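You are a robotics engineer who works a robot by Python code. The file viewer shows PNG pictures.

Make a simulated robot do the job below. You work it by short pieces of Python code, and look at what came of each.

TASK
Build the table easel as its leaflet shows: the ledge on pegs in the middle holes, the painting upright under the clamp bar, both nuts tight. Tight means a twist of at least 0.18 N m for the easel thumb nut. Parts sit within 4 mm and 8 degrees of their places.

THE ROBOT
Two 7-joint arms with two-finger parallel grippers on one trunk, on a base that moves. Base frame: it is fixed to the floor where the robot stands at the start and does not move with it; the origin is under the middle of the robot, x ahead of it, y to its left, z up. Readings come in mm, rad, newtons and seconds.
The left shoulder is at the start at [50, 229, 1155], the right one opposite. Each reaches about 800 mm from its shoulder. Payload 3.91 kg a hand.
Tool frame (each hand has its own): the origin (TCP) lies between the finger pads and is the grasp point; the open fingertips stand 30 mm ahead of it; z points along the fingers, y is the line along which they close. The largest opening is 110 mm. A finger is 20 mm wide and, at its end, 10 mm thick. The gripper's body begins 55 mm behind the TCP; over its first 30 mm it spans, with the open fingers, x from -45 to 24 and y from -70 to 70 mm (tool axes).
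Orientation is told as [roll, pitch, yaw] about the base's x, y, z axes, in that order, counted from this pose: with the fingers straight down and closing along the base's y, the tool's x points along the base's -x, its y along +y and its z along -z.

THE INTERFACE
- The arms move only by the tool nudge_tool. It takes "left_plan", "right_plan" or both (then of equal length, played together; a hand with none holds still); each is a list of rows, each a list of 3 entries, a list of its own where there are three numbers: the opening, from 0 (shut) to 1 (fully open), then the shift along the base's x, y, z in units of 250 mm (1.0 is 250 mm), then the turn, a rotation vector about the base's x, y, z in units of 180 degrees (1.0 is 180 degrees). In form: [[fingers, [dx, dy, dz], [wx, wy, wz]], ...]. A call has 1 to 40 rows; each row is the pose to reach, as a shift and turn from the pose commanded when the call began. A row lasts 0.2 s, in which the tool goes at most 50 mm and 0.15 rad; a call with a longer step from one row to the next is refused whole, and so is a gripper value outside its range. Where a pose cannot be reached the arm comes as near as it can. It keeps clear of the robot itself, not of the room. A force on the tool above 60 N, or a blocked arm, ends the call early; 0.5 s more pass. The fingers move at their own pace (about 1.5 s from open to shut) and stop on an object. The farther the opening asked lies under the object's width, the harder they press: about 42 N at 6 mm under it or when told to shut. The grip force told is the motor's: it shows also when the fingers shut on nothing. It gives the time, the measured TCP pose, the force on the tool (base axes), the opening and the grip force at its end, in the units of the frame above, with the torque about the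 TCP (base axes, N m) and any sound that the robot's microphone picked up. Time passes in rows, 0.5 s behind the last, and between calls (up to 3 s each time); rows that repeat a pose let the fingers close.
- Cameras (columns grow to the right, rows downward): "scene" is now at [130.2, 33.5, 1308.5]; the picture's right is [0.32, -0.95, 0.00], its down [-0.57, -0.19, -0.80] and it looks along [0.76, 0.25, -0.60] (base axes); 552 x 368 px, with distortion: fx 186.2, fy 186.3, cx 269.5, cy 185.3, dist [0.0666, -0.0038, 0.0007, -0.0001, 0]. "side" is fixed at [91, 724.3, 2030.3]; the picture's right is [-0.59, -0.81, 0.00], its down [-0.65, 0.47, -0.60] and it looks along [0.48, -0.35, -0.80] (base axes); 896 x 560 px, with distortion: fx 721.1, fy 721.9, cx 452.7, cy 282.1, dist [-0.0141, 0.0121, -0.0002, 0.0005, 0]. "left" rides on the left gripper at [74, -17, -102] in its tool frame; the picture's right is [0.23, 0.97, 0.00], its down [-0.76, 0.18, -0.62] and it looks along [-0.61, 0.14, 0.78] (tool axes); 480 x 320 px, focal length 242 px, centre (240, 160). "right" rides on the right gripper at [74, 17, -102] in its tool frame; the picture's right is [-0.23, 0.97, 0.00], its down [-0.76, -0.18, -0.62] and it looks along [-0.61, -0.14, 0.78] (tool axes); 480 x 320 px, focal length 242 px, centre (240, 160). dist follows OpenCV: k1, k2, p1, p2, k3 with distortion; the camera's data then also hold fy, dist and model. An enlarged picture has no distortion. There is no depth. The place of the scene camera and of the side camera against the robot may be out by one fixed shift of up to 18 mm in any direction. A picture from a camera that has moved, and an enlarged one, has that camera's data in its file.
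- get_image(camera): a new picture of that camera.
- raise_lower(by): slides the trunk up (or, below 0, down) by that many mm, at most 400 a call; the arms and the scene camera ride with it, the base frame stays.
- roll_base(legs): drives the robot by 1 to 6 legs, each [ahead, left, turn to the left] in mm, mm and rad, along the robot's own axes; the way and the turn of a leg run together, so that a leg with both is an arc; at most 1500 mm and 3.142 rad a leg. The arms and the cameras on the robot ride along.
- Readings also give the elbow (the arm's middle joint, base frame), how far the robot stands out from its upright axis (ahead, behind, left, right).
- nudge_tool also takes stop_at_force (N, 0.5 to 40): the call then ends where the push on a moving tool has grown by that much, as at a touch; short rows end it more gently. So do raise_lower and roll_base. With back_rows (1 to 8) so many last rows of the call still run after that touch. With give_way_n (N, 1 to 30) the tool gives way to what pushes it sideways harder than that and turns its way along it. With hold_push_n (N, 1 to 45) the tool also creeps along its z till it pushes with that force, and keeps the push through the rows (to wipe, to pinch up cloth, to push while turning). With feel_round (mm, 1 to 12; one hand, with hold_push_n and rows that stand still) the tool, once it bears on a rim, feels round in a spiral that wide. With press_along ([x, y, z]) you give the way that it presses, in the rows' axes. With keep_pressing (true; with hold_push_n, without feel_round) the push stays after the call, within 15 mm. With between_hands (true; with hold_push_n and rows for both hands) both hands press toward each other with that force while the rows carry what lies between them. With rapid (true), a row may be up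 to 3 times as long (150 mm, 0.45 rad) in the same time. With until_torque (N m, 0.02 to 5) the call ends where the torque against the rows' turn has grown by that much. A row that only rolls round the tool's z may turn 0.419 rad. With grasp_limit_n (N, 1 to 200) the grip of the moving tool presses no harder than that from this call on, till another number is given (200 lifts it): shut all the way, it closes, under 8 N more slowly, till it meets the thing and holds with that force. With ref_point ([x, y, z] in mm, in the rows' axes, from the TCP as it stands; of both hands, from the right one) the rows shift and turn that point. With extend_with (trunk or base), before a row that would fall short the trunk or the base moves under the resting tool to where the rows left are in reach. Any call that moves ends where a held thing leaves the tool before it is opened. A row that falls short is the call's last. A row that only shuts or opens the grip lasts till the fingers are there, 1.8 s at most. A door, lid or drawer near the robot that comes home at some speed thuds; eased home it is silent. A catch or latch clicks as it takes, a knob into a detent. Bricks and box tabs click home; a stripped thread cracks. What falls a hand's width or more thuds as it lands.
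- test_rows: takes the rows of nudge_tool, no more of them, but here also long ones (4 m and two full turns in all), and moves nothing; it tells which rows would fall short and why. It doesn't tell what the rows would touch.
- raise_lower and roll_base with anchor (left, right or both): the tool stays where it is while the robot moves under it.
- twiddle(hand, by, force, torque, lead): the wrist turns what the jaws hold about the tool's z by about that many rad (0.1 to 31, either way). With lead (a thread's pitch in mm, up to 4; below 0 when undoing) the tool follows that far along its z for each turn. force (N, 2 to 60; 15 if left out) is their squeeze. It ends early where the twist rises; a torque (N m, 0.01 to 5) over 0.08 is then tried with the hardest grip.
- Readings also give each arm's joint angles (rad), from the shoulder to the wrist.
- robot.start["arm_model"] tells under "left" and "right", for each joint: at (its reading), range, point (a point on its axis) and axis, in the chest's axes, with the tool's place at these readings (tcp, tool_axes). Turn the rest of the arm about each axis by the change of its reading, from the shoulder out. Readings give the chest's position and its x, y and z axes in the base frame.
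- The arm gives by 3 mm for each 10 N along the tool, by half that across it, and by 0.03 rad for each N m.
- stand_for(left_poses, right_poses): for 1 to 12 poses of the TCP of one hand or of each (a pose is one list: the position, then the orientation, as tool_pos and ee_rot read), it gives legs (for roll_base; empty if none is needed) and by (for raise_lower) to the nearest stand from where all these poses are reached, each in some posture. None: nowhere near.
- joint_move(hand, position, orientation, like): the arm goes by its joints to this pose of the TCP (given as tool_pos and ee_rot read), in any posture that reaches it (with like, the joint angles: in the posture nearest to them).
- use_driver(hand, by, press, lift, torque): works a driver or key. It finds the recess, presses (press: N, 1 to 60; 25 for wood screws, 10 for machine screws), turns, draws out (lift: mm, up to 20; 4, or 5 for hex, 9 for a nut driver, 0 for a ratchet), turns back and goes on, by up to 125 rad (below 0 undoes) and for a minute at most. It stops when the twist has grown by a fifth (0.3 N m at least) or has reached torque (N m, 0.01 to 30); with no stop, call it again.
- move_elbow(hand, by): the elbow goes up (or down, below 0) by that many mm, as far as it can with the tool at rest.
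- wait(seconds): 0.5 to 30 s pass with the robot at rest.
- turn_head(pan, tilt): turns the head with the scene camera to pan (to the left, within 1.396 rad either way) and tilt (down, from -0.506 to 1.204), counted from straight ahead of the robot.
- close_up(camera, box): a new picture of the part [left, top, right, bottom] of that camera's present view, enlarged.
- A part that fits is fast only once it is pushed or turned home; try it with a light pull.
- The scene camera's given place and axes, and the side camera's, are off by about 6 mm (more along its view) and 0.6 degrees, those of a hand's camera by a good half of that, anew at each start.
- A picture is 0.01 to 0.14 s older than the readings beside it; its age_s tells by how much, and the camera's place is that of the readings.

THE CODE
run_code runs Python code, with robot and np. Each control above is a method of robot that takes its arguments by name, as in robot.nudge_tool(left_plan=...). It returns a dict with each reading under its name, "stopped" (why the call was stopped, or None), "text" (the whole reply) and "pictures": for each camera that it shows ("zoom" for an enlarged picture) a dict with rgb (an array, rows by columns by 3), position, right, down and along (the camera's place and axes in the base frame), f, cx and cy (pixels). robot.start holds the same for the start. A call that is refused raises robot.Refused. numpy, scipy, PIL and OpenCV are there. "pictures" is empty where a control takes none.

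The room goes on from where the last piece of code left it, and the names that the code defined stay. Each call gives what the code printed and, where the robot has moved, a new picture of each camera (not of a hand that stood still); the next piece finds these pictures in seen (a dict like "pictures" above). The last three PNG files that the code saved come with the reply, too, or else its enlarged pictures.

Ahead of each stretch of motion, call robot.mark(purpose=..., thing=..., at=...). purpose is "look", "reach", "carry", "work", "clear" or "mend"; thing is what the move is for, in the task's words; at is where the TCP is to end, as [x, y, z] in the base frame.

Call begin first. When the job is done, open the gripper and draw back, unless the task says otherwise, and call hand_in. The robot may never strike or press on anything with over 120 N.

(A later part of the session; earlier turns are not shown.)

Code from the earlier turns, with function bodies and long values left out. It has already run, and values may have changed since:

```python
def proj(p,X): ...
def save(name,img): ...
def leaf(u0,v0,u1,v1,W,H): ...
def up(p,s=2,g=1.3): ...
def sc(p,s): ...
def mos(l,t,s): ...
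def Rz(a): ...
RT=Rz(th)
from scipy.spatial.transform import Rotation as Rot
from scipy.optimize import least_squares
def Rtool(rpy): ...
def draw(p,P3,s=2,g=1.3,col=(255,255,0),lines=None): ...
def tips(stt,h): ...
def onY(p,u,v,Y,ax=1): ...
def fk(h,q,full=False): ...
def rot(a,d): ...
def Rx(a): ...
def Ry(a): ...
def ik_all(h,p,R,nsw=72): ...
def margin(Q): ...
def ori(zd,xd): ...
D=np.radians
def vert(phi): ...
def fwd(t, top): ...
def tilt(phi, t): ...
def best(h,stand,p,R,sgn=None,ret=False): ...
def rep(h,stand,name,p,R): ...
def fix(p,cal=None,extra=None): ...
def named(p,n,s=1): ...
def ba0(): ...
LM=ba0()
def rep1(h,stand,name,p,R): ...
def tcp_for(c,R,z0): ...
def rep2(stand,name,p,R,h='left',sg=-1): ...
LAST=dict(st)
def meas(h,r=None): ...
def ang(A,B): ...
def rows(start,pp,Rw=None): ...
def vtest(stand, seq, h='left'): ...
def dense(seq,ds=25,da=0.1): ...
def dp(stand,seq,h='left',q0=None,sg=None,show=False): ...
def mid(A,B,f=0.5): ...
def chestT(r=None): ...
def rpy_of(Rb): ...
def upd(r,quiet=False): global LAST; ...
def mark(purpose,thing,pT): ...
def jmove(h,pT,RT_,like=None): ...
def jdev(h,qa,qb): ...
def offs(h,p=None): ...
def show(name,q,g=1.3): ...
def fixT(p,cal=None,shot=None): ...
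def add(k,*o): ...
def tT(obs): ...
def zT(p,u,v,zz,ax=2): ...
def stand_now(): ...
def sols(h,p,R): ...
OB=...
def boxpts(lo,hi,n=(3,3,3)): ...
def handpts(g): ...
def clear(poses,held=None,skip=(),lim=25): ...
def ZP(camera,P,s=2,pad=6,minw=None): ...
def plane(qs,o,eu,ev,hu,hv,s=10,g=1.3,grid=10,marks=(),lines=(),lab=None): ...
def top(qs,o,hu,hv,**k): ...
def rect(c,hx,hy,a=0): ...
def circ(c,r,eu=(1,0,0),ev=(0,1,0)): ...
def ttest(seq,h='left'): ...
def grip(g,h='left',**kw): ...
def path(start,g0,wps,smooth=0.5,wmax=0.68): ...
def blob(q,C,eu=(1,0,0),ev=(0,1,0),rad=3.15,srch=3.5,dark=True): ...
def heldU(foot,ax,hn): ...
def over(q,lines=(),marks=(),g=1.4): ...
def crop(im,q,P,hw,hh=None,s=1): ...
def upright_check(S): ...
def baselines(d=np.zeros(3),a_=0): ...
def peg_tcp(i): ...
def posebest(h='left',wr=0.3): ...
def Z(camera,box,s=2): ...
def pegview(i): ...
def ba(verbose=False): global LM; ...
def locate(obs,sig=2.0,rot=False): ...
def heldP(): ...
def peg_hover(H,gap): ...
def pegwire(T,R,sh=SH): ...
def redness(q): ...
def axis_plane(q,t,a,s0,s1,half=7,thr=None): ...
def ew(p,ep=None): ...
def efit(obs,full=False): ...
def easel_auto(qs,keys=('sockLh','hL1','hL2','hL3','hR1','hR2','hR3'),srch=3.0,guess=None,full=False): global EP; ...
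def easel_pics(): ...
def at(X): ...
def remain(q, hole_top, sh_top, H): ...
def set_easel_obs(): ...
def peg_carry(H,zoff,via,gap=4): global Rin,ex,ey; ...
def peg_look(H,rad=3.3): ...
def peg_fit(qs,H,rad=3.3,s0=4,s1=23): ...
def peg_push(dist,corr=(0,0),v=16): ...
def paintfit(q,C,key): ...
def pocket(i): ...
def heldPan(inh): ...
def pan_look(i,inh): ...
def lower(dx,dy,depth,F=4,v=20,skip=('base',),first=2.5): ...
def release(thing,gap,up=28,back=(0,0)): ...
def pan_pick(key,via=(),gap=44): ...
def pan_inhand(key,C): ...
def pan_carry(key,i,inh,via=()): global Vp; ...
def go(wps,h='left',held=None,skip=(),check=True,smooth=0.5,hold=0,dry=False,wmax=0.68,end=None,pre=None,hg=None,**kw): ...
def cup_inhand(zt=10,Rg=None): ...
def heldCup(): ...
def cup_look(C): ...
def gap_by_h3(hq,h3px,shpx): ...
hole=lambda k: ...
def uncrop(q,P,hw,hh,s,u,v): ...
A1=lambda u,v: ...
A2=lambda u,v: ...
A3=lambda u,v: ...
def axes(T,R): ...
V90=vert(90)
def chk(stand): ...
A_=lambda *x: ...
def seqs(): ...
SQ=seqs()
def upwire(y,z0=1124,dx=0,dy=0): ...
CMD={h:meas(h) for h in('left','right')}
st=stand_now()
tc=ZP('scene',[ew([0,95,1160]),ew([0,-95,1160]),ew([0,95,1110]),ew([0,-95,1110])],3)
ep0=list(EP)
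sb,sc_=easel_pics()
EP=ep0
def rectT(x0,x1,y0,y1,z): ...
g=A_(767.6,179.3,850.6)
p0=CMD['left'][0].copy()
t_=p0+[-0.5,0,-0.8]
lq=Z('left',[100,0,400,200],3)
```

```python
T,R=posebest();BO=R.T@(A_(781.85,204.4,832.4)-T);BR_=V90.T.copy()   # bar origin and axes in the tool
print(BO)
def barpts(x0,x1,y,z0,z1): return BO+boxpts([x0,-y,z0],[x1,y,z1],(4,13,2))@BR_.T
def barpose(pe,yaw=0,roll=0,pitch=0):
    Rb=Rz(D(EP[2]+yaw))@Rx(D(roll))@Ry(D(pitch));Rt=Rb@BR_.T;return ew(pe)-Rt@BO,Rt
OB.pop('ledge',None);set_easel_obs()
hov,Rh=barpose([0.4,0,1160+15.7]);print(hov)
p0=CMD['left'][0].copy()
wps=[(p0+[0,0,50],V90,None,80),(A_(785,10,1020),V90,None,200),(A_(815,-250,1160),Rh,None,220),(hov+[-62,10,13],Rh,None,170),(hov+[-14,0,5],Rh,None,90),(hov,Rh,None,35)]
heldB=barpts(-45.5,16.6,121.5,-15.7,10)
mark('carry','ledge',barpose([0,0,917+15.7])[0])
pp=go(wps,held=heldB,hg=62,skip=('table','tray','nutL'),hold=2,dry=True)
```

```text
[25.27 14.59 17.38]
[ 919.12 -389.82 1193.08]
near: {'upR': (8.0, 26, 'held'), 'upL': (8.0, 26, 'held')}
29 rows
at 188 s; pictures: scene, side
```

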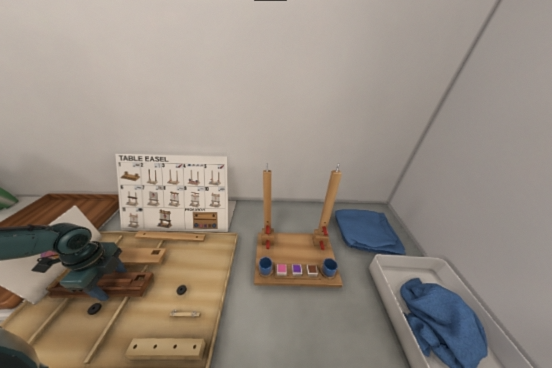

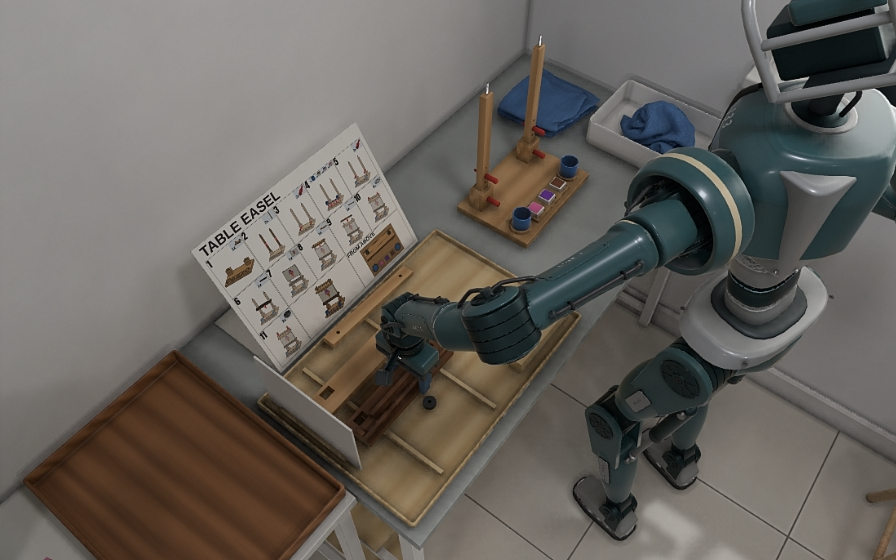

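```python
wps=[(p0+[0,0,50],V90,None,80),(A_(785,10,1020),V90,None,200),(A_(815,-250,1165),Rh,None,220),(hov+[-62,10,19],Rh,None,170),(hov+[-8,0,13],Rh,None,100),(hov,Rh,None,35)]
r=go(wps,held=heldB,hg=62,skip=('table','tray','nutL'),hold=2)
F0=RT.T@np.array(r['left_mean force']);print('F0',F0)
def barwire(T,R,x0,x1,y,th,holes=True):
    f=lambda P:(BO+P@BR_.T)@R.T+T
    L=[f(rectT(x0,x1,-y,y,0)),f(np.array([[x0,-y,0],[x0,-y,-th],[x0,y,-th],[x0,y,0]])),f(np.array([[x0,y,-th],[x1,y,-th],[x1,y,0]]))]
    if holes: L+=[f(rectT(-8.4,8.4,s*95-12.5,s*95+12.5,0)) for s in(1,-1)]
    return L
def bar_look(x0,x1,y,th,holes=True,g=1.9):
    T,R=posebest();Wp=barwire(T,R,x0,x1,y,th,holes);O=T+R@BO;Rb=R@BR_;out=[];rows_=[]
    for cam,s,hw in(('side',2,235),('scene',3,235)):
        row=[]
        for sy in(1,-1):
            Pc=O+Rb@[-12,sy*100,-12];q=ZP(cam,[Pc],s);out.append((q,Pc))
            k=2 if cam=='side' else 1.5
            im=over(q,Wp,g=g if cam=='side' else 1.4);row.append(crop(im,q,Pc,int(470/k),int(400/k),k))
        save('a.png' if cam=='side' else 'b.png',np.hstack(row))
    return out
lk=bar_look(-45.5,16.6,121.5,15.7)
```

```text
near: {'upR': (8.0, 26, 'held'), 'upL': (8.0, 26, 'held')}
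29 rows
t 194.0 stopped: None | L [ 921.73 -390.57 1194.6 ] dcmd [ 2.6  -0.75  1.52] drot [ 0.    0.   -0.14] gap 61.5 gripF 41.6
   F [-0.01  0.32 -2.  ] M [-0.04 -0.01  0.  ] q [ 1.73  0.12 -1.43  0.88  1.59 -1.79 -0.5 ] elbow [ 759. -148. 1314.] chest z 1265.5
   > left joints allow a turn about the tool's z of: [2.443, -3.491]
   > stops so far: 1
F0 [-0.05 -0.13 -2.11]
at 194 s; pictures: scene, left, side, a.png, b.png
```

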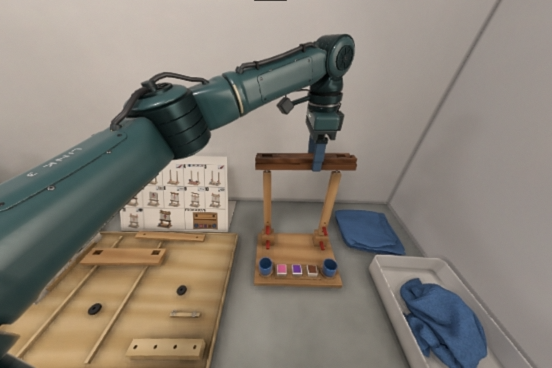

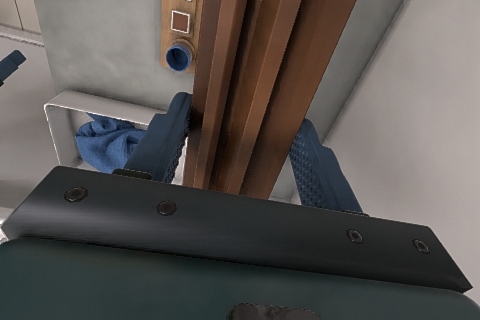

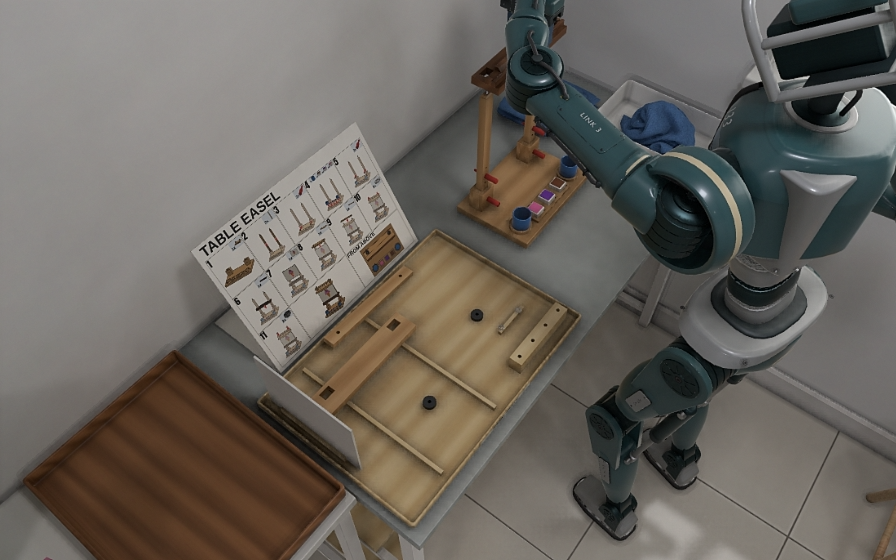

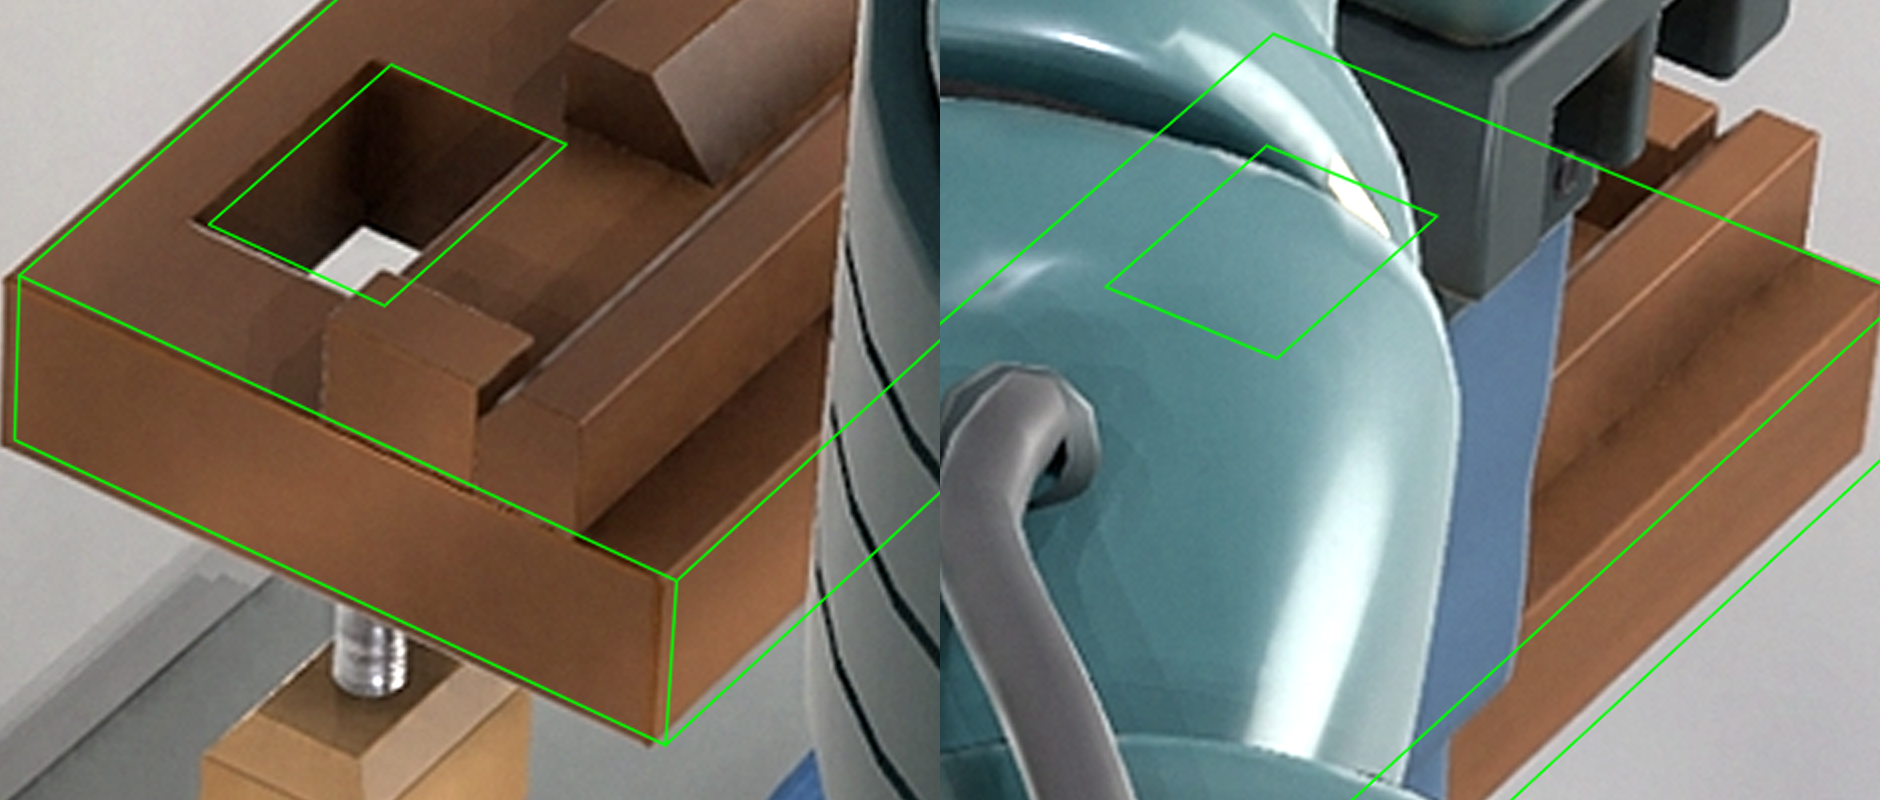

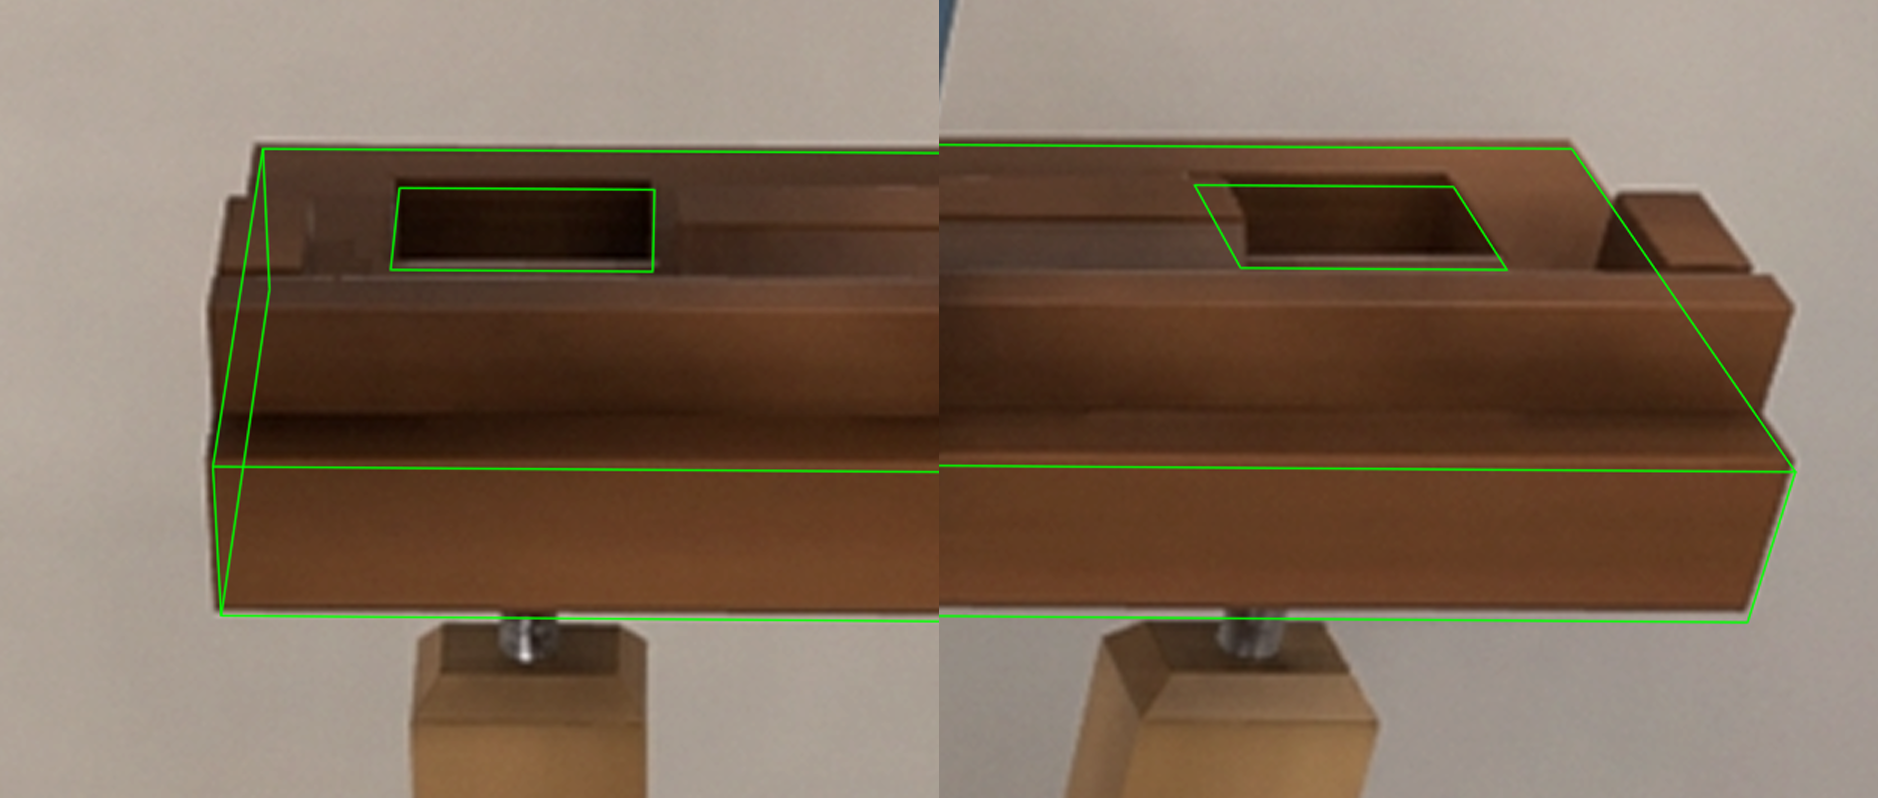

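```python
def lkpx(lk,cam,u,v):
    k=2 if cam=='side' else 1.5;hw,hh=int(470/k),int(400/k);W_=int(2*hw*k);j=int(u>=W_)
    q,Pc=lk[(0 if cam=='side' else 2)+j];u0,v0=proj(fixT(q),Pc)[0];return q,u0+(u-j*W_)/k-hw,v0+v/k-hh
def bar_fit(lk,pts,free=()):
    T,R=posebest();O=T+R@BO;Rb=R@BR_
    ob=[(fixT(q),u,v,np.array(m,float)) for (q,u,v),m in [(lkpx(lk,c,u,v),m) for c,u,v,m in pts]]
    def res(x):
        Rr=Rot.from_rotvec(x[3:6]*.01).as_matrix()@Rb;o=[]
        for f,u,v,m in ob:
            P=O+x[:3]+Rr@m;o.append((proj(f,P)[0]-[u,v])*np.linalg.norm(P-f['position'])/f['f'])
        return np.r_[np.concatenate(o),x[3:6]*0.1]
    s=least_squares(res,np.zeros(6),loss='soft_l1',f_scale=0.3);x=s.x
    Rr=Rot.from_rotvec(x[3:6]*.01).as_matrix()@Rb;Oe=Rz(-D(EP[2]))@(O+x[:3]-[EP[0],EP[1],0]);re=np.degrees(Rot.from_matrix(Rz(-D(EP[2]))@Rr).as_rotvec())
    print('res',np.round(s.fun[:-3],1));print('bar origin in easel',Oe,'rot deg',re)
    return Oe,re
pts=[('side',191,220,(8.4,107.5,0)),('side',372,58,(8.4,82.5,0)),('side',548,138,(-8.4,82.5,0)),('side',660,578,(-45.5,121.8,0)),('side',649,745,(-45.5,121.8,-15.7)),('side',6,277,(16.6,121.8,0)),('side',1876,280,(-45.5,-121.8,0)),('side',1862,450,(-45.5,-121.8,-15.7)),
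('scene',396,179,(8.4,107.5,0)),('scene',654,181,(8.4,82.5,0)),('scene',390,262,(-8.4,107.5,0)),('scene',652,263,(-8.4,82.5,0)),('scene',257,144,(16.6,121.8,0)),('scene',208,459,(-45.5,121.8,0)),('scene',215,610,(-45.5,121.8,-15.7)),('scene',1448,176,(8.4,-107.5,0)),('scene',1570,140,(16.6,-121.8,0)),('scene',1793,459,(-45.5,-121.8,0)),('scene',1747,610,(-45.5,-121.8,-15.7))]
Oe,re=bar_fit(lk,pts)
for nm,(s_,c_) in {'L fl top':((357,757),(441,673))}.items():
    X,e=tT([lkpx(lk,'side',*s_),lkpx(lk,'scene',*c_)]);print(nm,Rz(-D(EP[2]))@(X-[EP[0],EP[1],0]),e)
```

```text
res [ 0.1 -0.1  0.2  0.1  0.2  0.1 -0.1 -0.1 -0.1 -0.3 -0.4 -0.4  1.1  0.2  0.1 -0.2  0.2  0.3 -0.2  0.2 -0.   0.1 -0.1  0.1  0.2 -0.1  0.2  0.1  0.3 -0.1 -0.2
 -0.  -0.3 -0.2 -0.2  0.  -0.4 -0.1]
bar origin in easel [   2.84   -0.12 1176.2 ] rot deg [-0.06 -0.03  0.05]
L fl top [  -4.17  103.55 1128.64] [0.1 0.1]
at 194 s; pictures: none, as the robot has not moved
```

```python
p0,Rn=CMD['left'];ex=Rz(D(EP[2]))@[1,0,0];ey=Rz(D(EP[2]))@[0,1,0]
r=go([(p0-ex*1.4-[0,0,12],Rn,None,30),(p0-ex*1.4-[0,0,56],Rn,None,25)],smooth=0.2,skip=tuple(OB),stop_at_force=4)
lk=bar_look(-45.5,16.6,121.8,15.7)
```

```text
12 rows
t 196.8 stopped: None | L [ 917.66 -389.16 1136.8 ] dcmd [-0.06  0.7  -0.28] drot [ 0.    0.   -0.14] gap 61.5 gripF 41.6
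   F [ 0.69 -0.83 -1.9 ] M [-0.06 -0.    0.01] q [ 1.64  0.16 -1.47  0.97  1.57 -1.7  -0.45] elbow [ 766. -134. 1290.] chest z 1265.1
   > left joints allow a turn about the tool's z of: [2.443, -3.316]
   > stops so far: 1
at 197 s; pictures: scene, left, side, a.png, b.png
```

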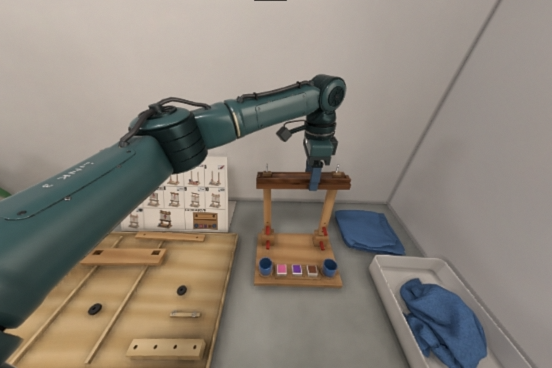

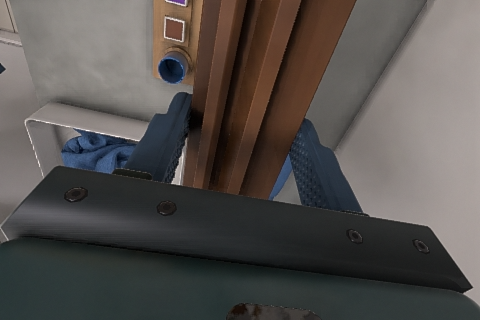

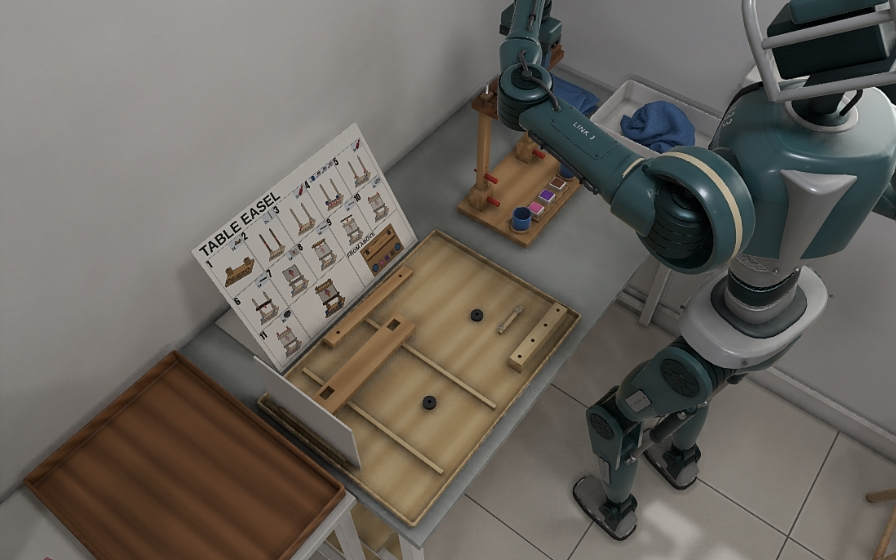

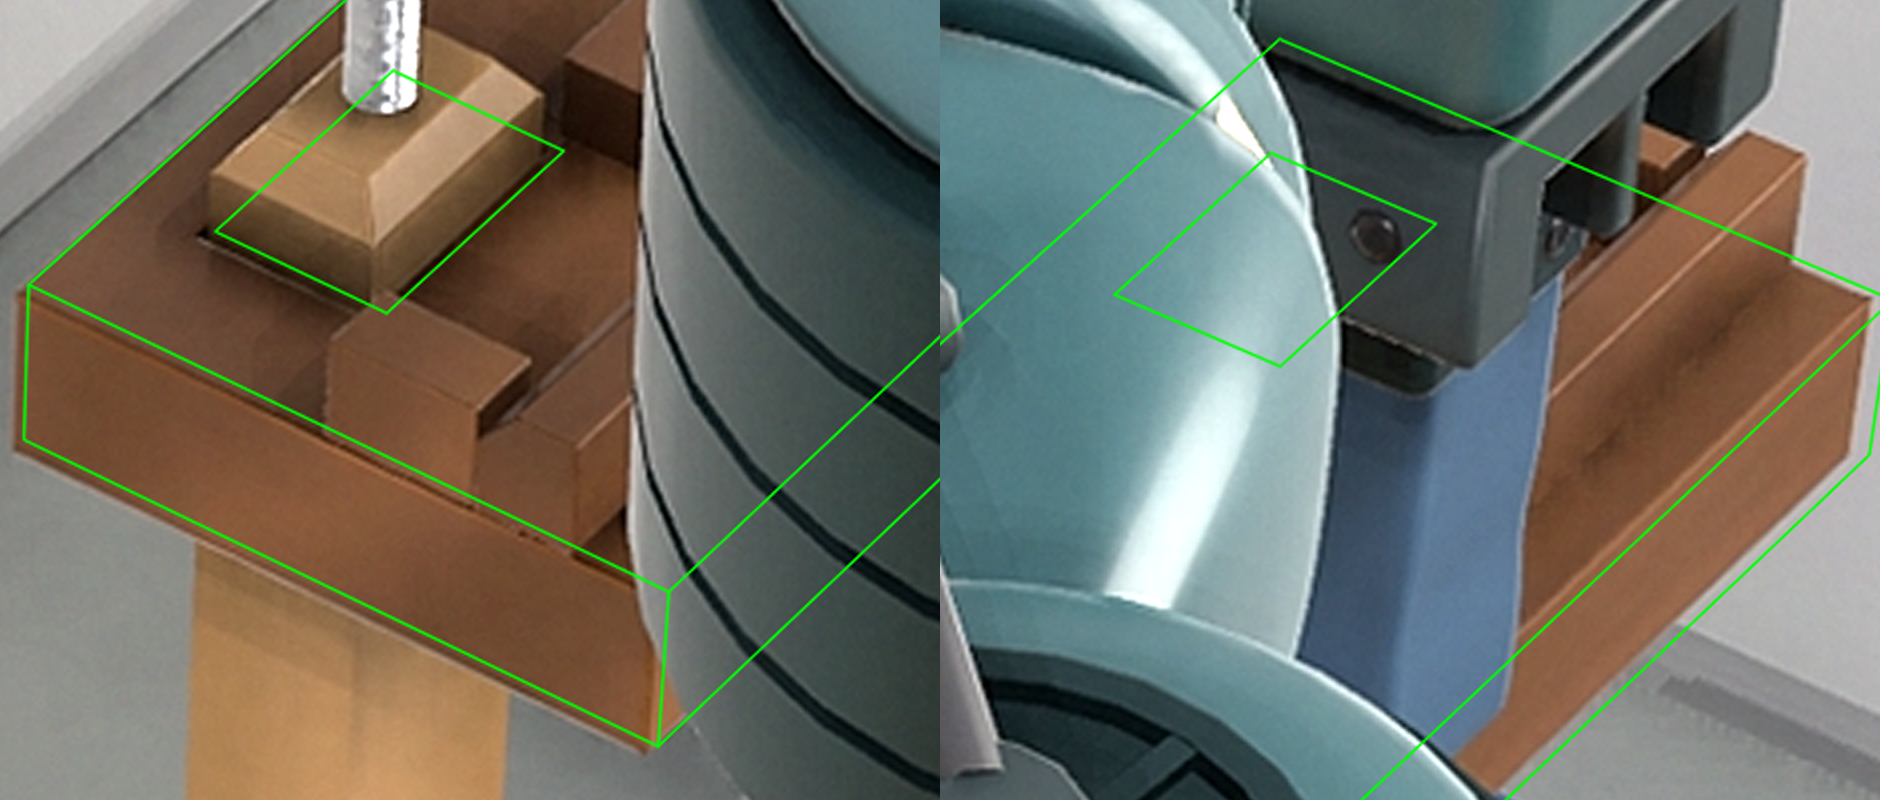

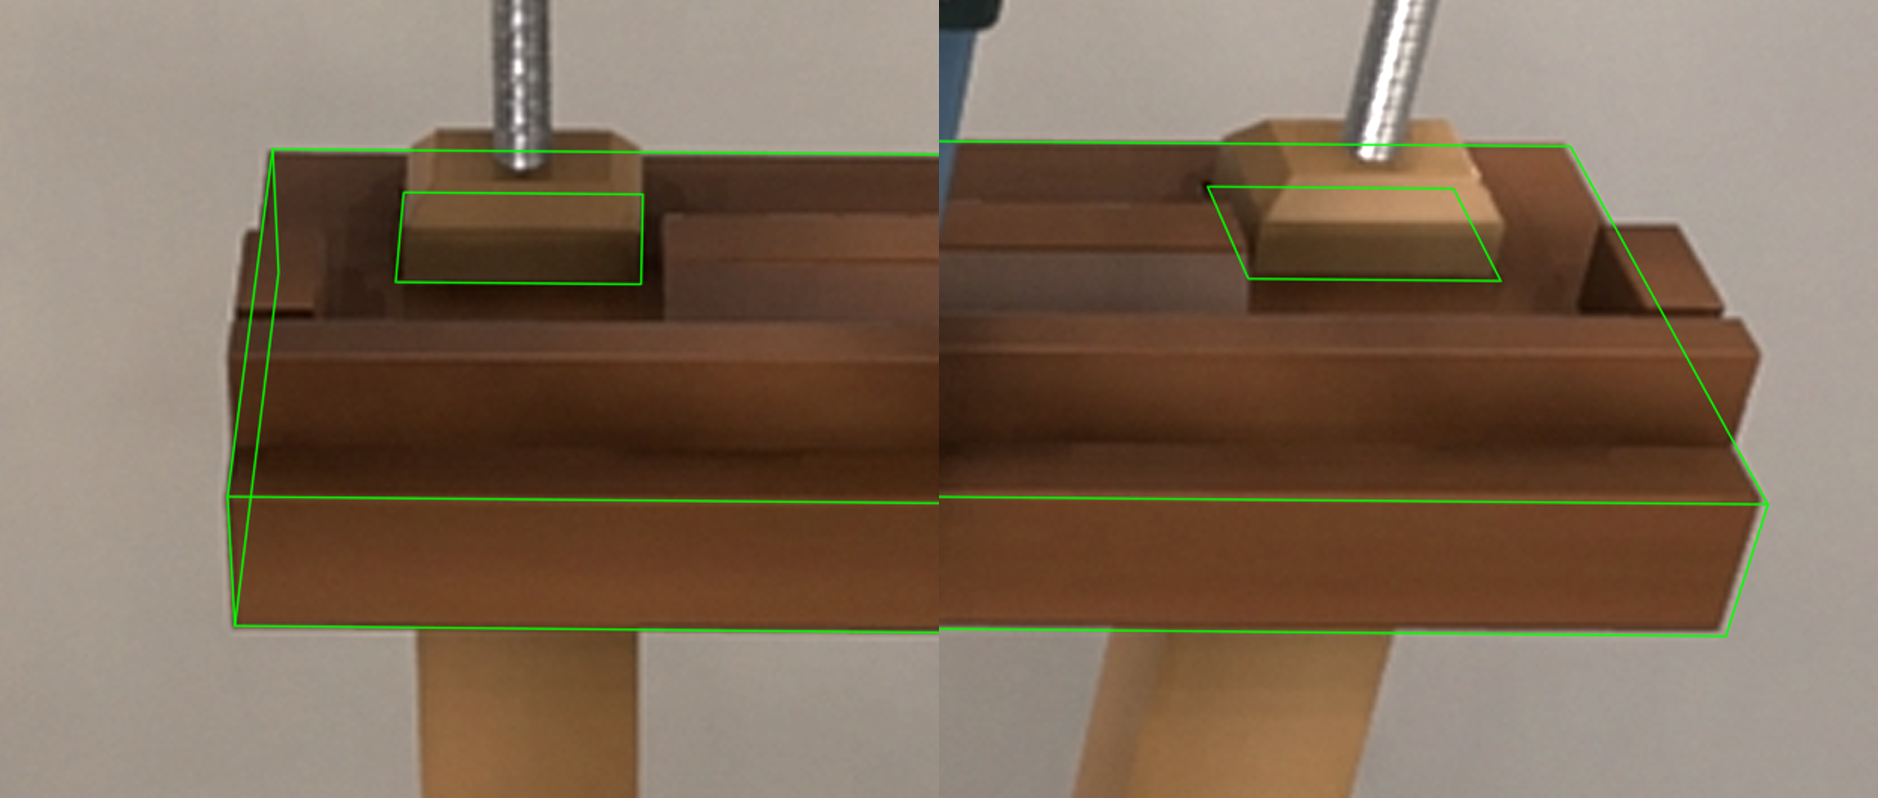

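```python
pts=[('side',197,236,(8.4,107.5,0)),('side',645,752,(-45.5,121.8,-15.7)),('side',17,292,(16.6,121.8,0)),('side',1870,298,(-45.5,-121.8,0)),('side',1848,455,(-45.5,-121.8,-15.7)),
('scene',268,151,(16.6,121.8,0)),('scene',224,495,(-45.5,121.8,0)),('scene',232,626,(-45.5,121.8,-15.7)),('scene',1567,144,(16.6,-121.8,0)),('scene',1761,498,(-45.5,-121.8,0)),('scene',1720,629,(-45.5,-121.8,-15.7))]
Oe,re=bar_fit(lk,pts)
p0,Rn=CMD['left'];c_=-ex*np.clip(Oe[0],-1,1)*0.8-ey*np.clip(Oe[1],-1,1)*0.8;dz=Oe[2]-15.7-917-7;print(c_,dz)
r=go([(p0+c_-[0,0,30],Rn,None,55),(p0+c_-[0,0,dz-18],Rn,None,75),(p0+c_-[0,0,dz],Rn,None,35)],smooth=0.5,skip=('upL','upR'),hold=2)
print('meanF',RT.T@np.array(r['left_mean force']))
lk=bar_look(-45.5,16.6,121.8,15.7)
```

```text
res [ 0.3  0.1 -0.  -0.2 -0.2 -0.1  0.3  0.1  0.2 -0.1  0.2  0.   0.2  0.1  0.2 -0.1 -0.8 -0.1 -0.3 -0.  -0.4  0.1]
bar origin in easel [   0.42    0.51 1118.81] rot deg [-0.07  0.17  0.05]
[-0.33 -0.41 -0.  ] 179.11235593127753
19 rows
t 200.7 stopped: None | L [ 919.99 -391.51  957.3 ] dcmd [ 2.59 -1.25 -0.67] drot [ 0.    0.   -0.14] gap 61.5 gripF 41.2
   F [ 0.4  0.3 -1.7] M [-0.06 -0.    0.  ] q [ 1.38  0.13 -1.61  0.9   1.46 -1.4  -0.48] elbow [ 759. -146. 1199.] chest z 1261.5
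   > left joints allow a turn about the tool's z of: [2.443, -3.491]
   > stops so far: 1
meanF [-0.36  0.   -1.79]
at 201 s; pictures: scene, left, side, a.png, b.png
```

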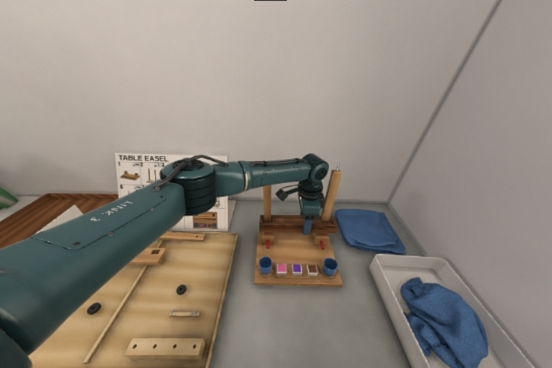

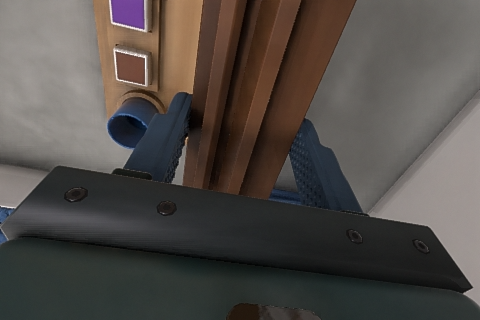

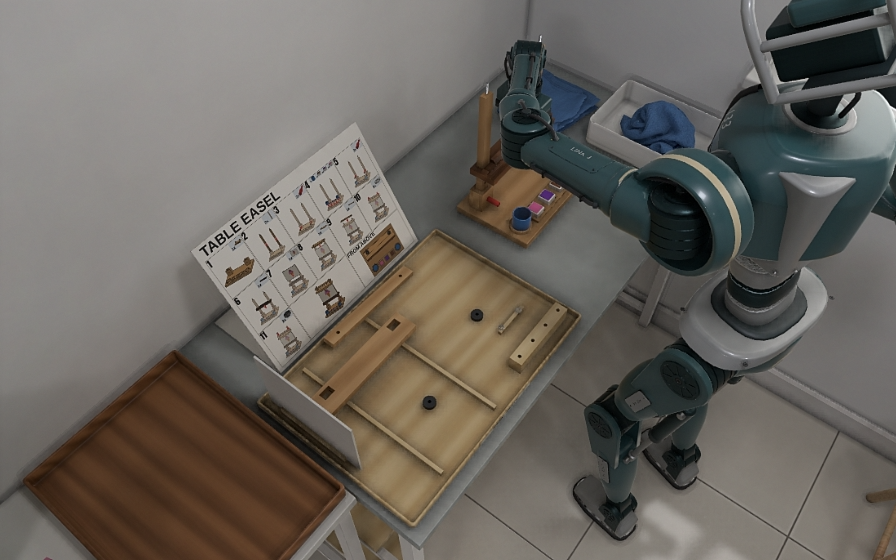

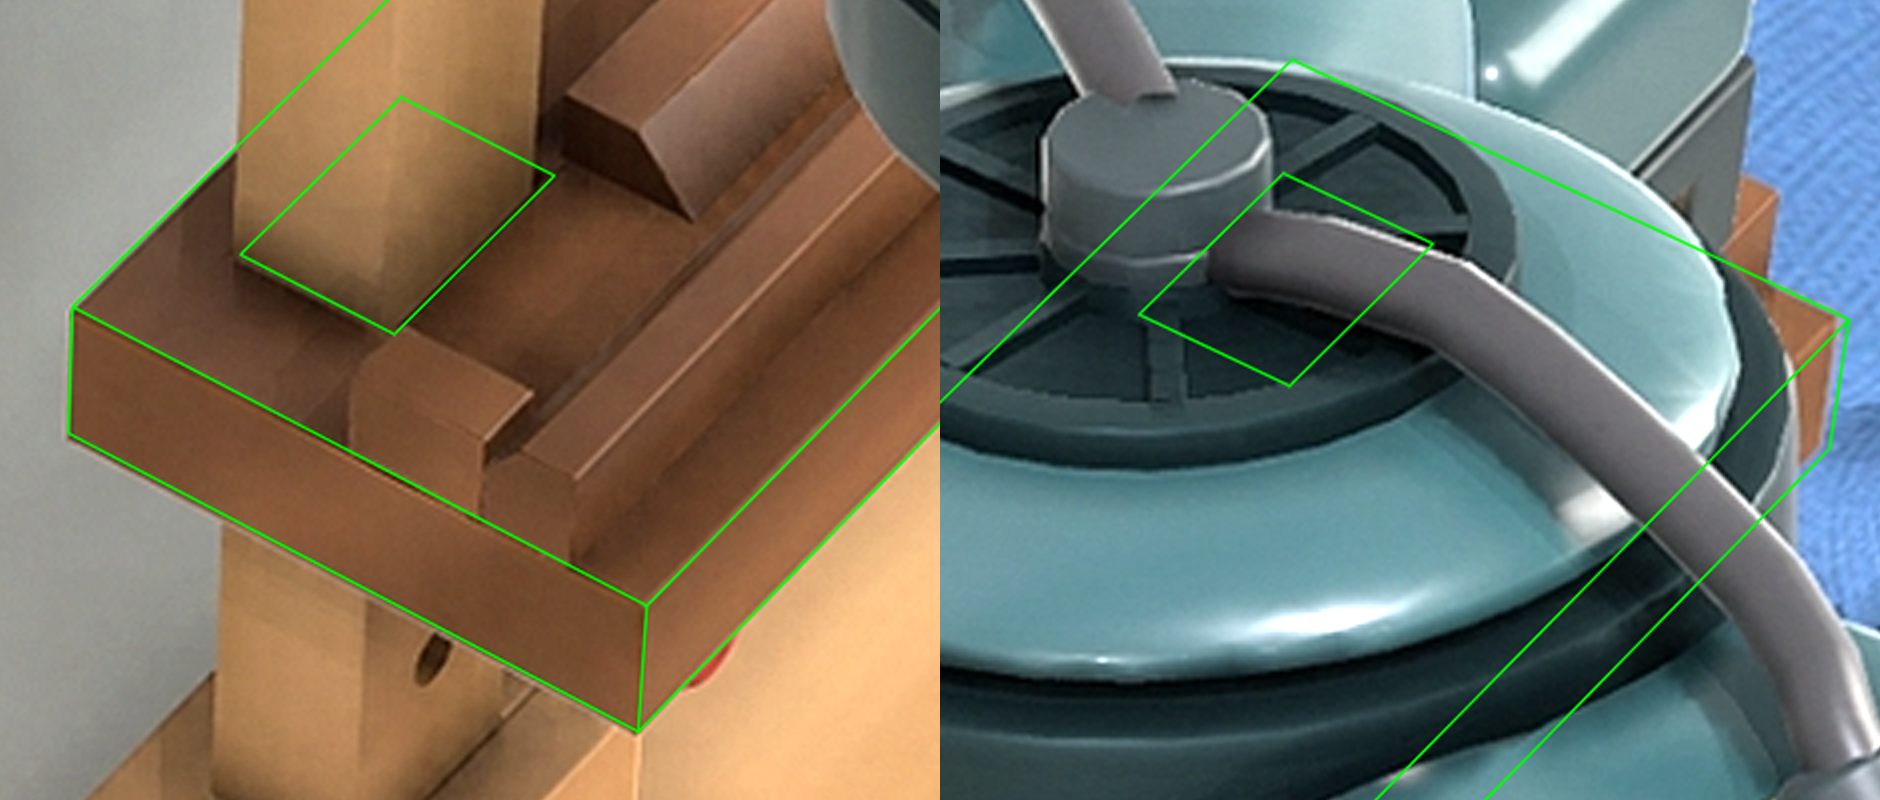

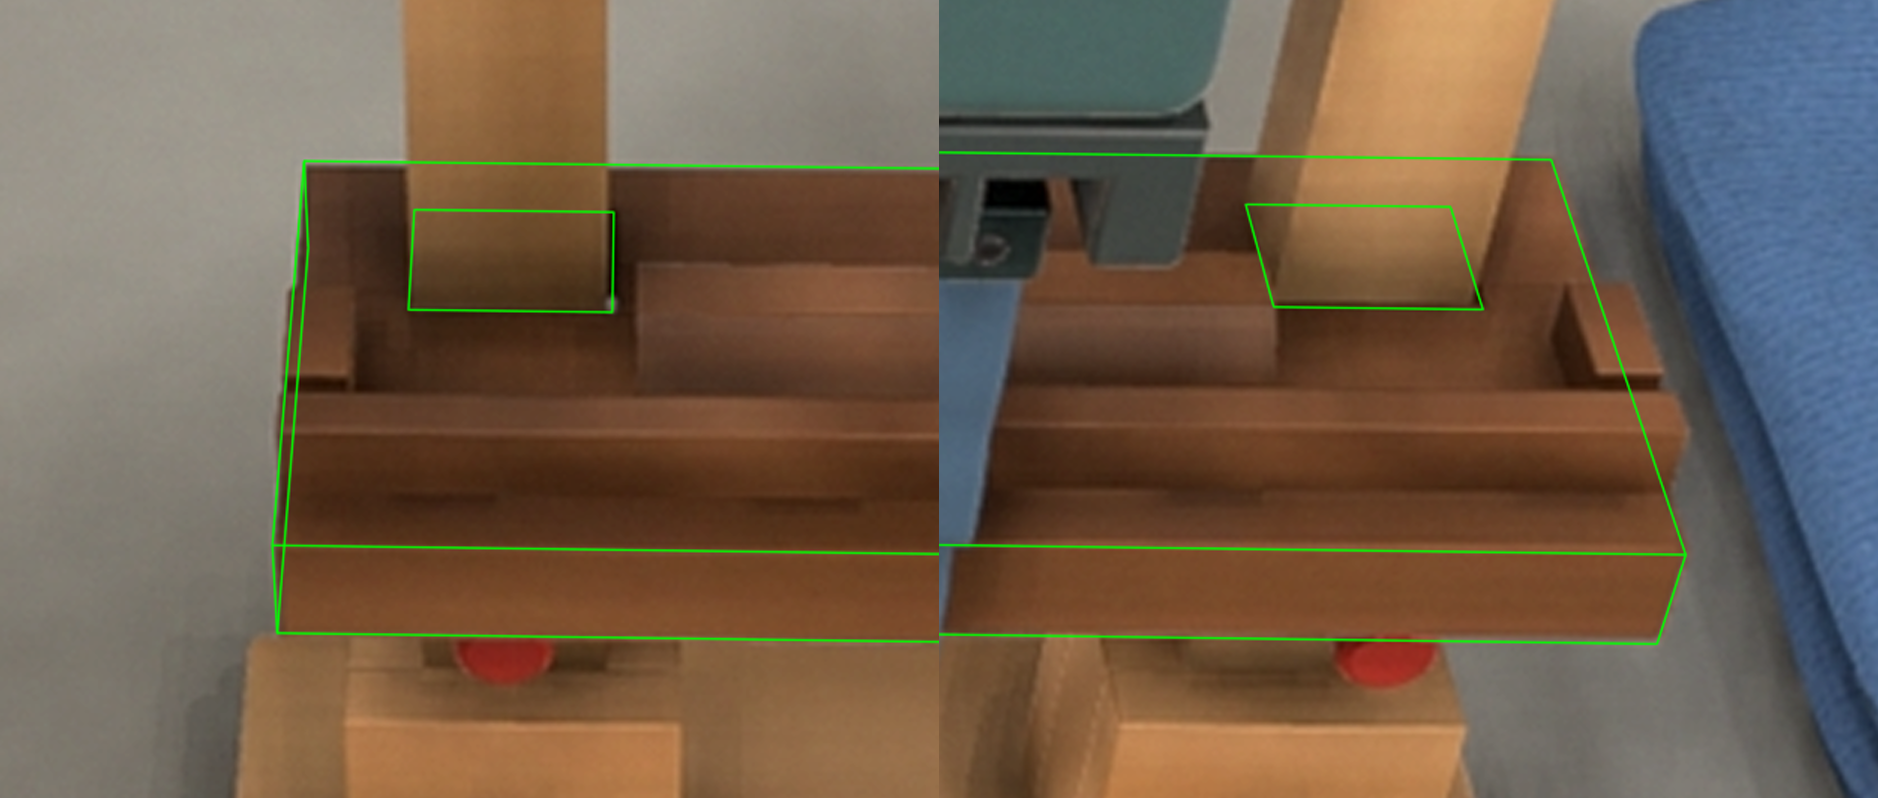

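```python
r=lower(0,0,8.5,F=3)
lk=bar_look(-45.5,16.6,121.8,15.7)
```

```text
4 rows
t 201.8 stopped: None | L [ 918.36 -391.03  949.3 ] dcmd [ 0.96 -0.76 -0.17] drot [ 0.    0.   -0.14] gap 61.5 gripF 41.7
   F [-0.03 -0.1   0.  ] M [-0.03  0.02  0.  ] q [ 1.36  0.13 -1.61  0.88  1.45 -1.39 -0.49] elbow [ 756. -145. 1197.] chest z 1261.5
   > left joints allow a turn about the tool's z of: [2.443, -3.491]
   > stops so far: 1
went down 8.672483821371202
at 202 s; pictures: scene, left, side, a.png, b.png
```

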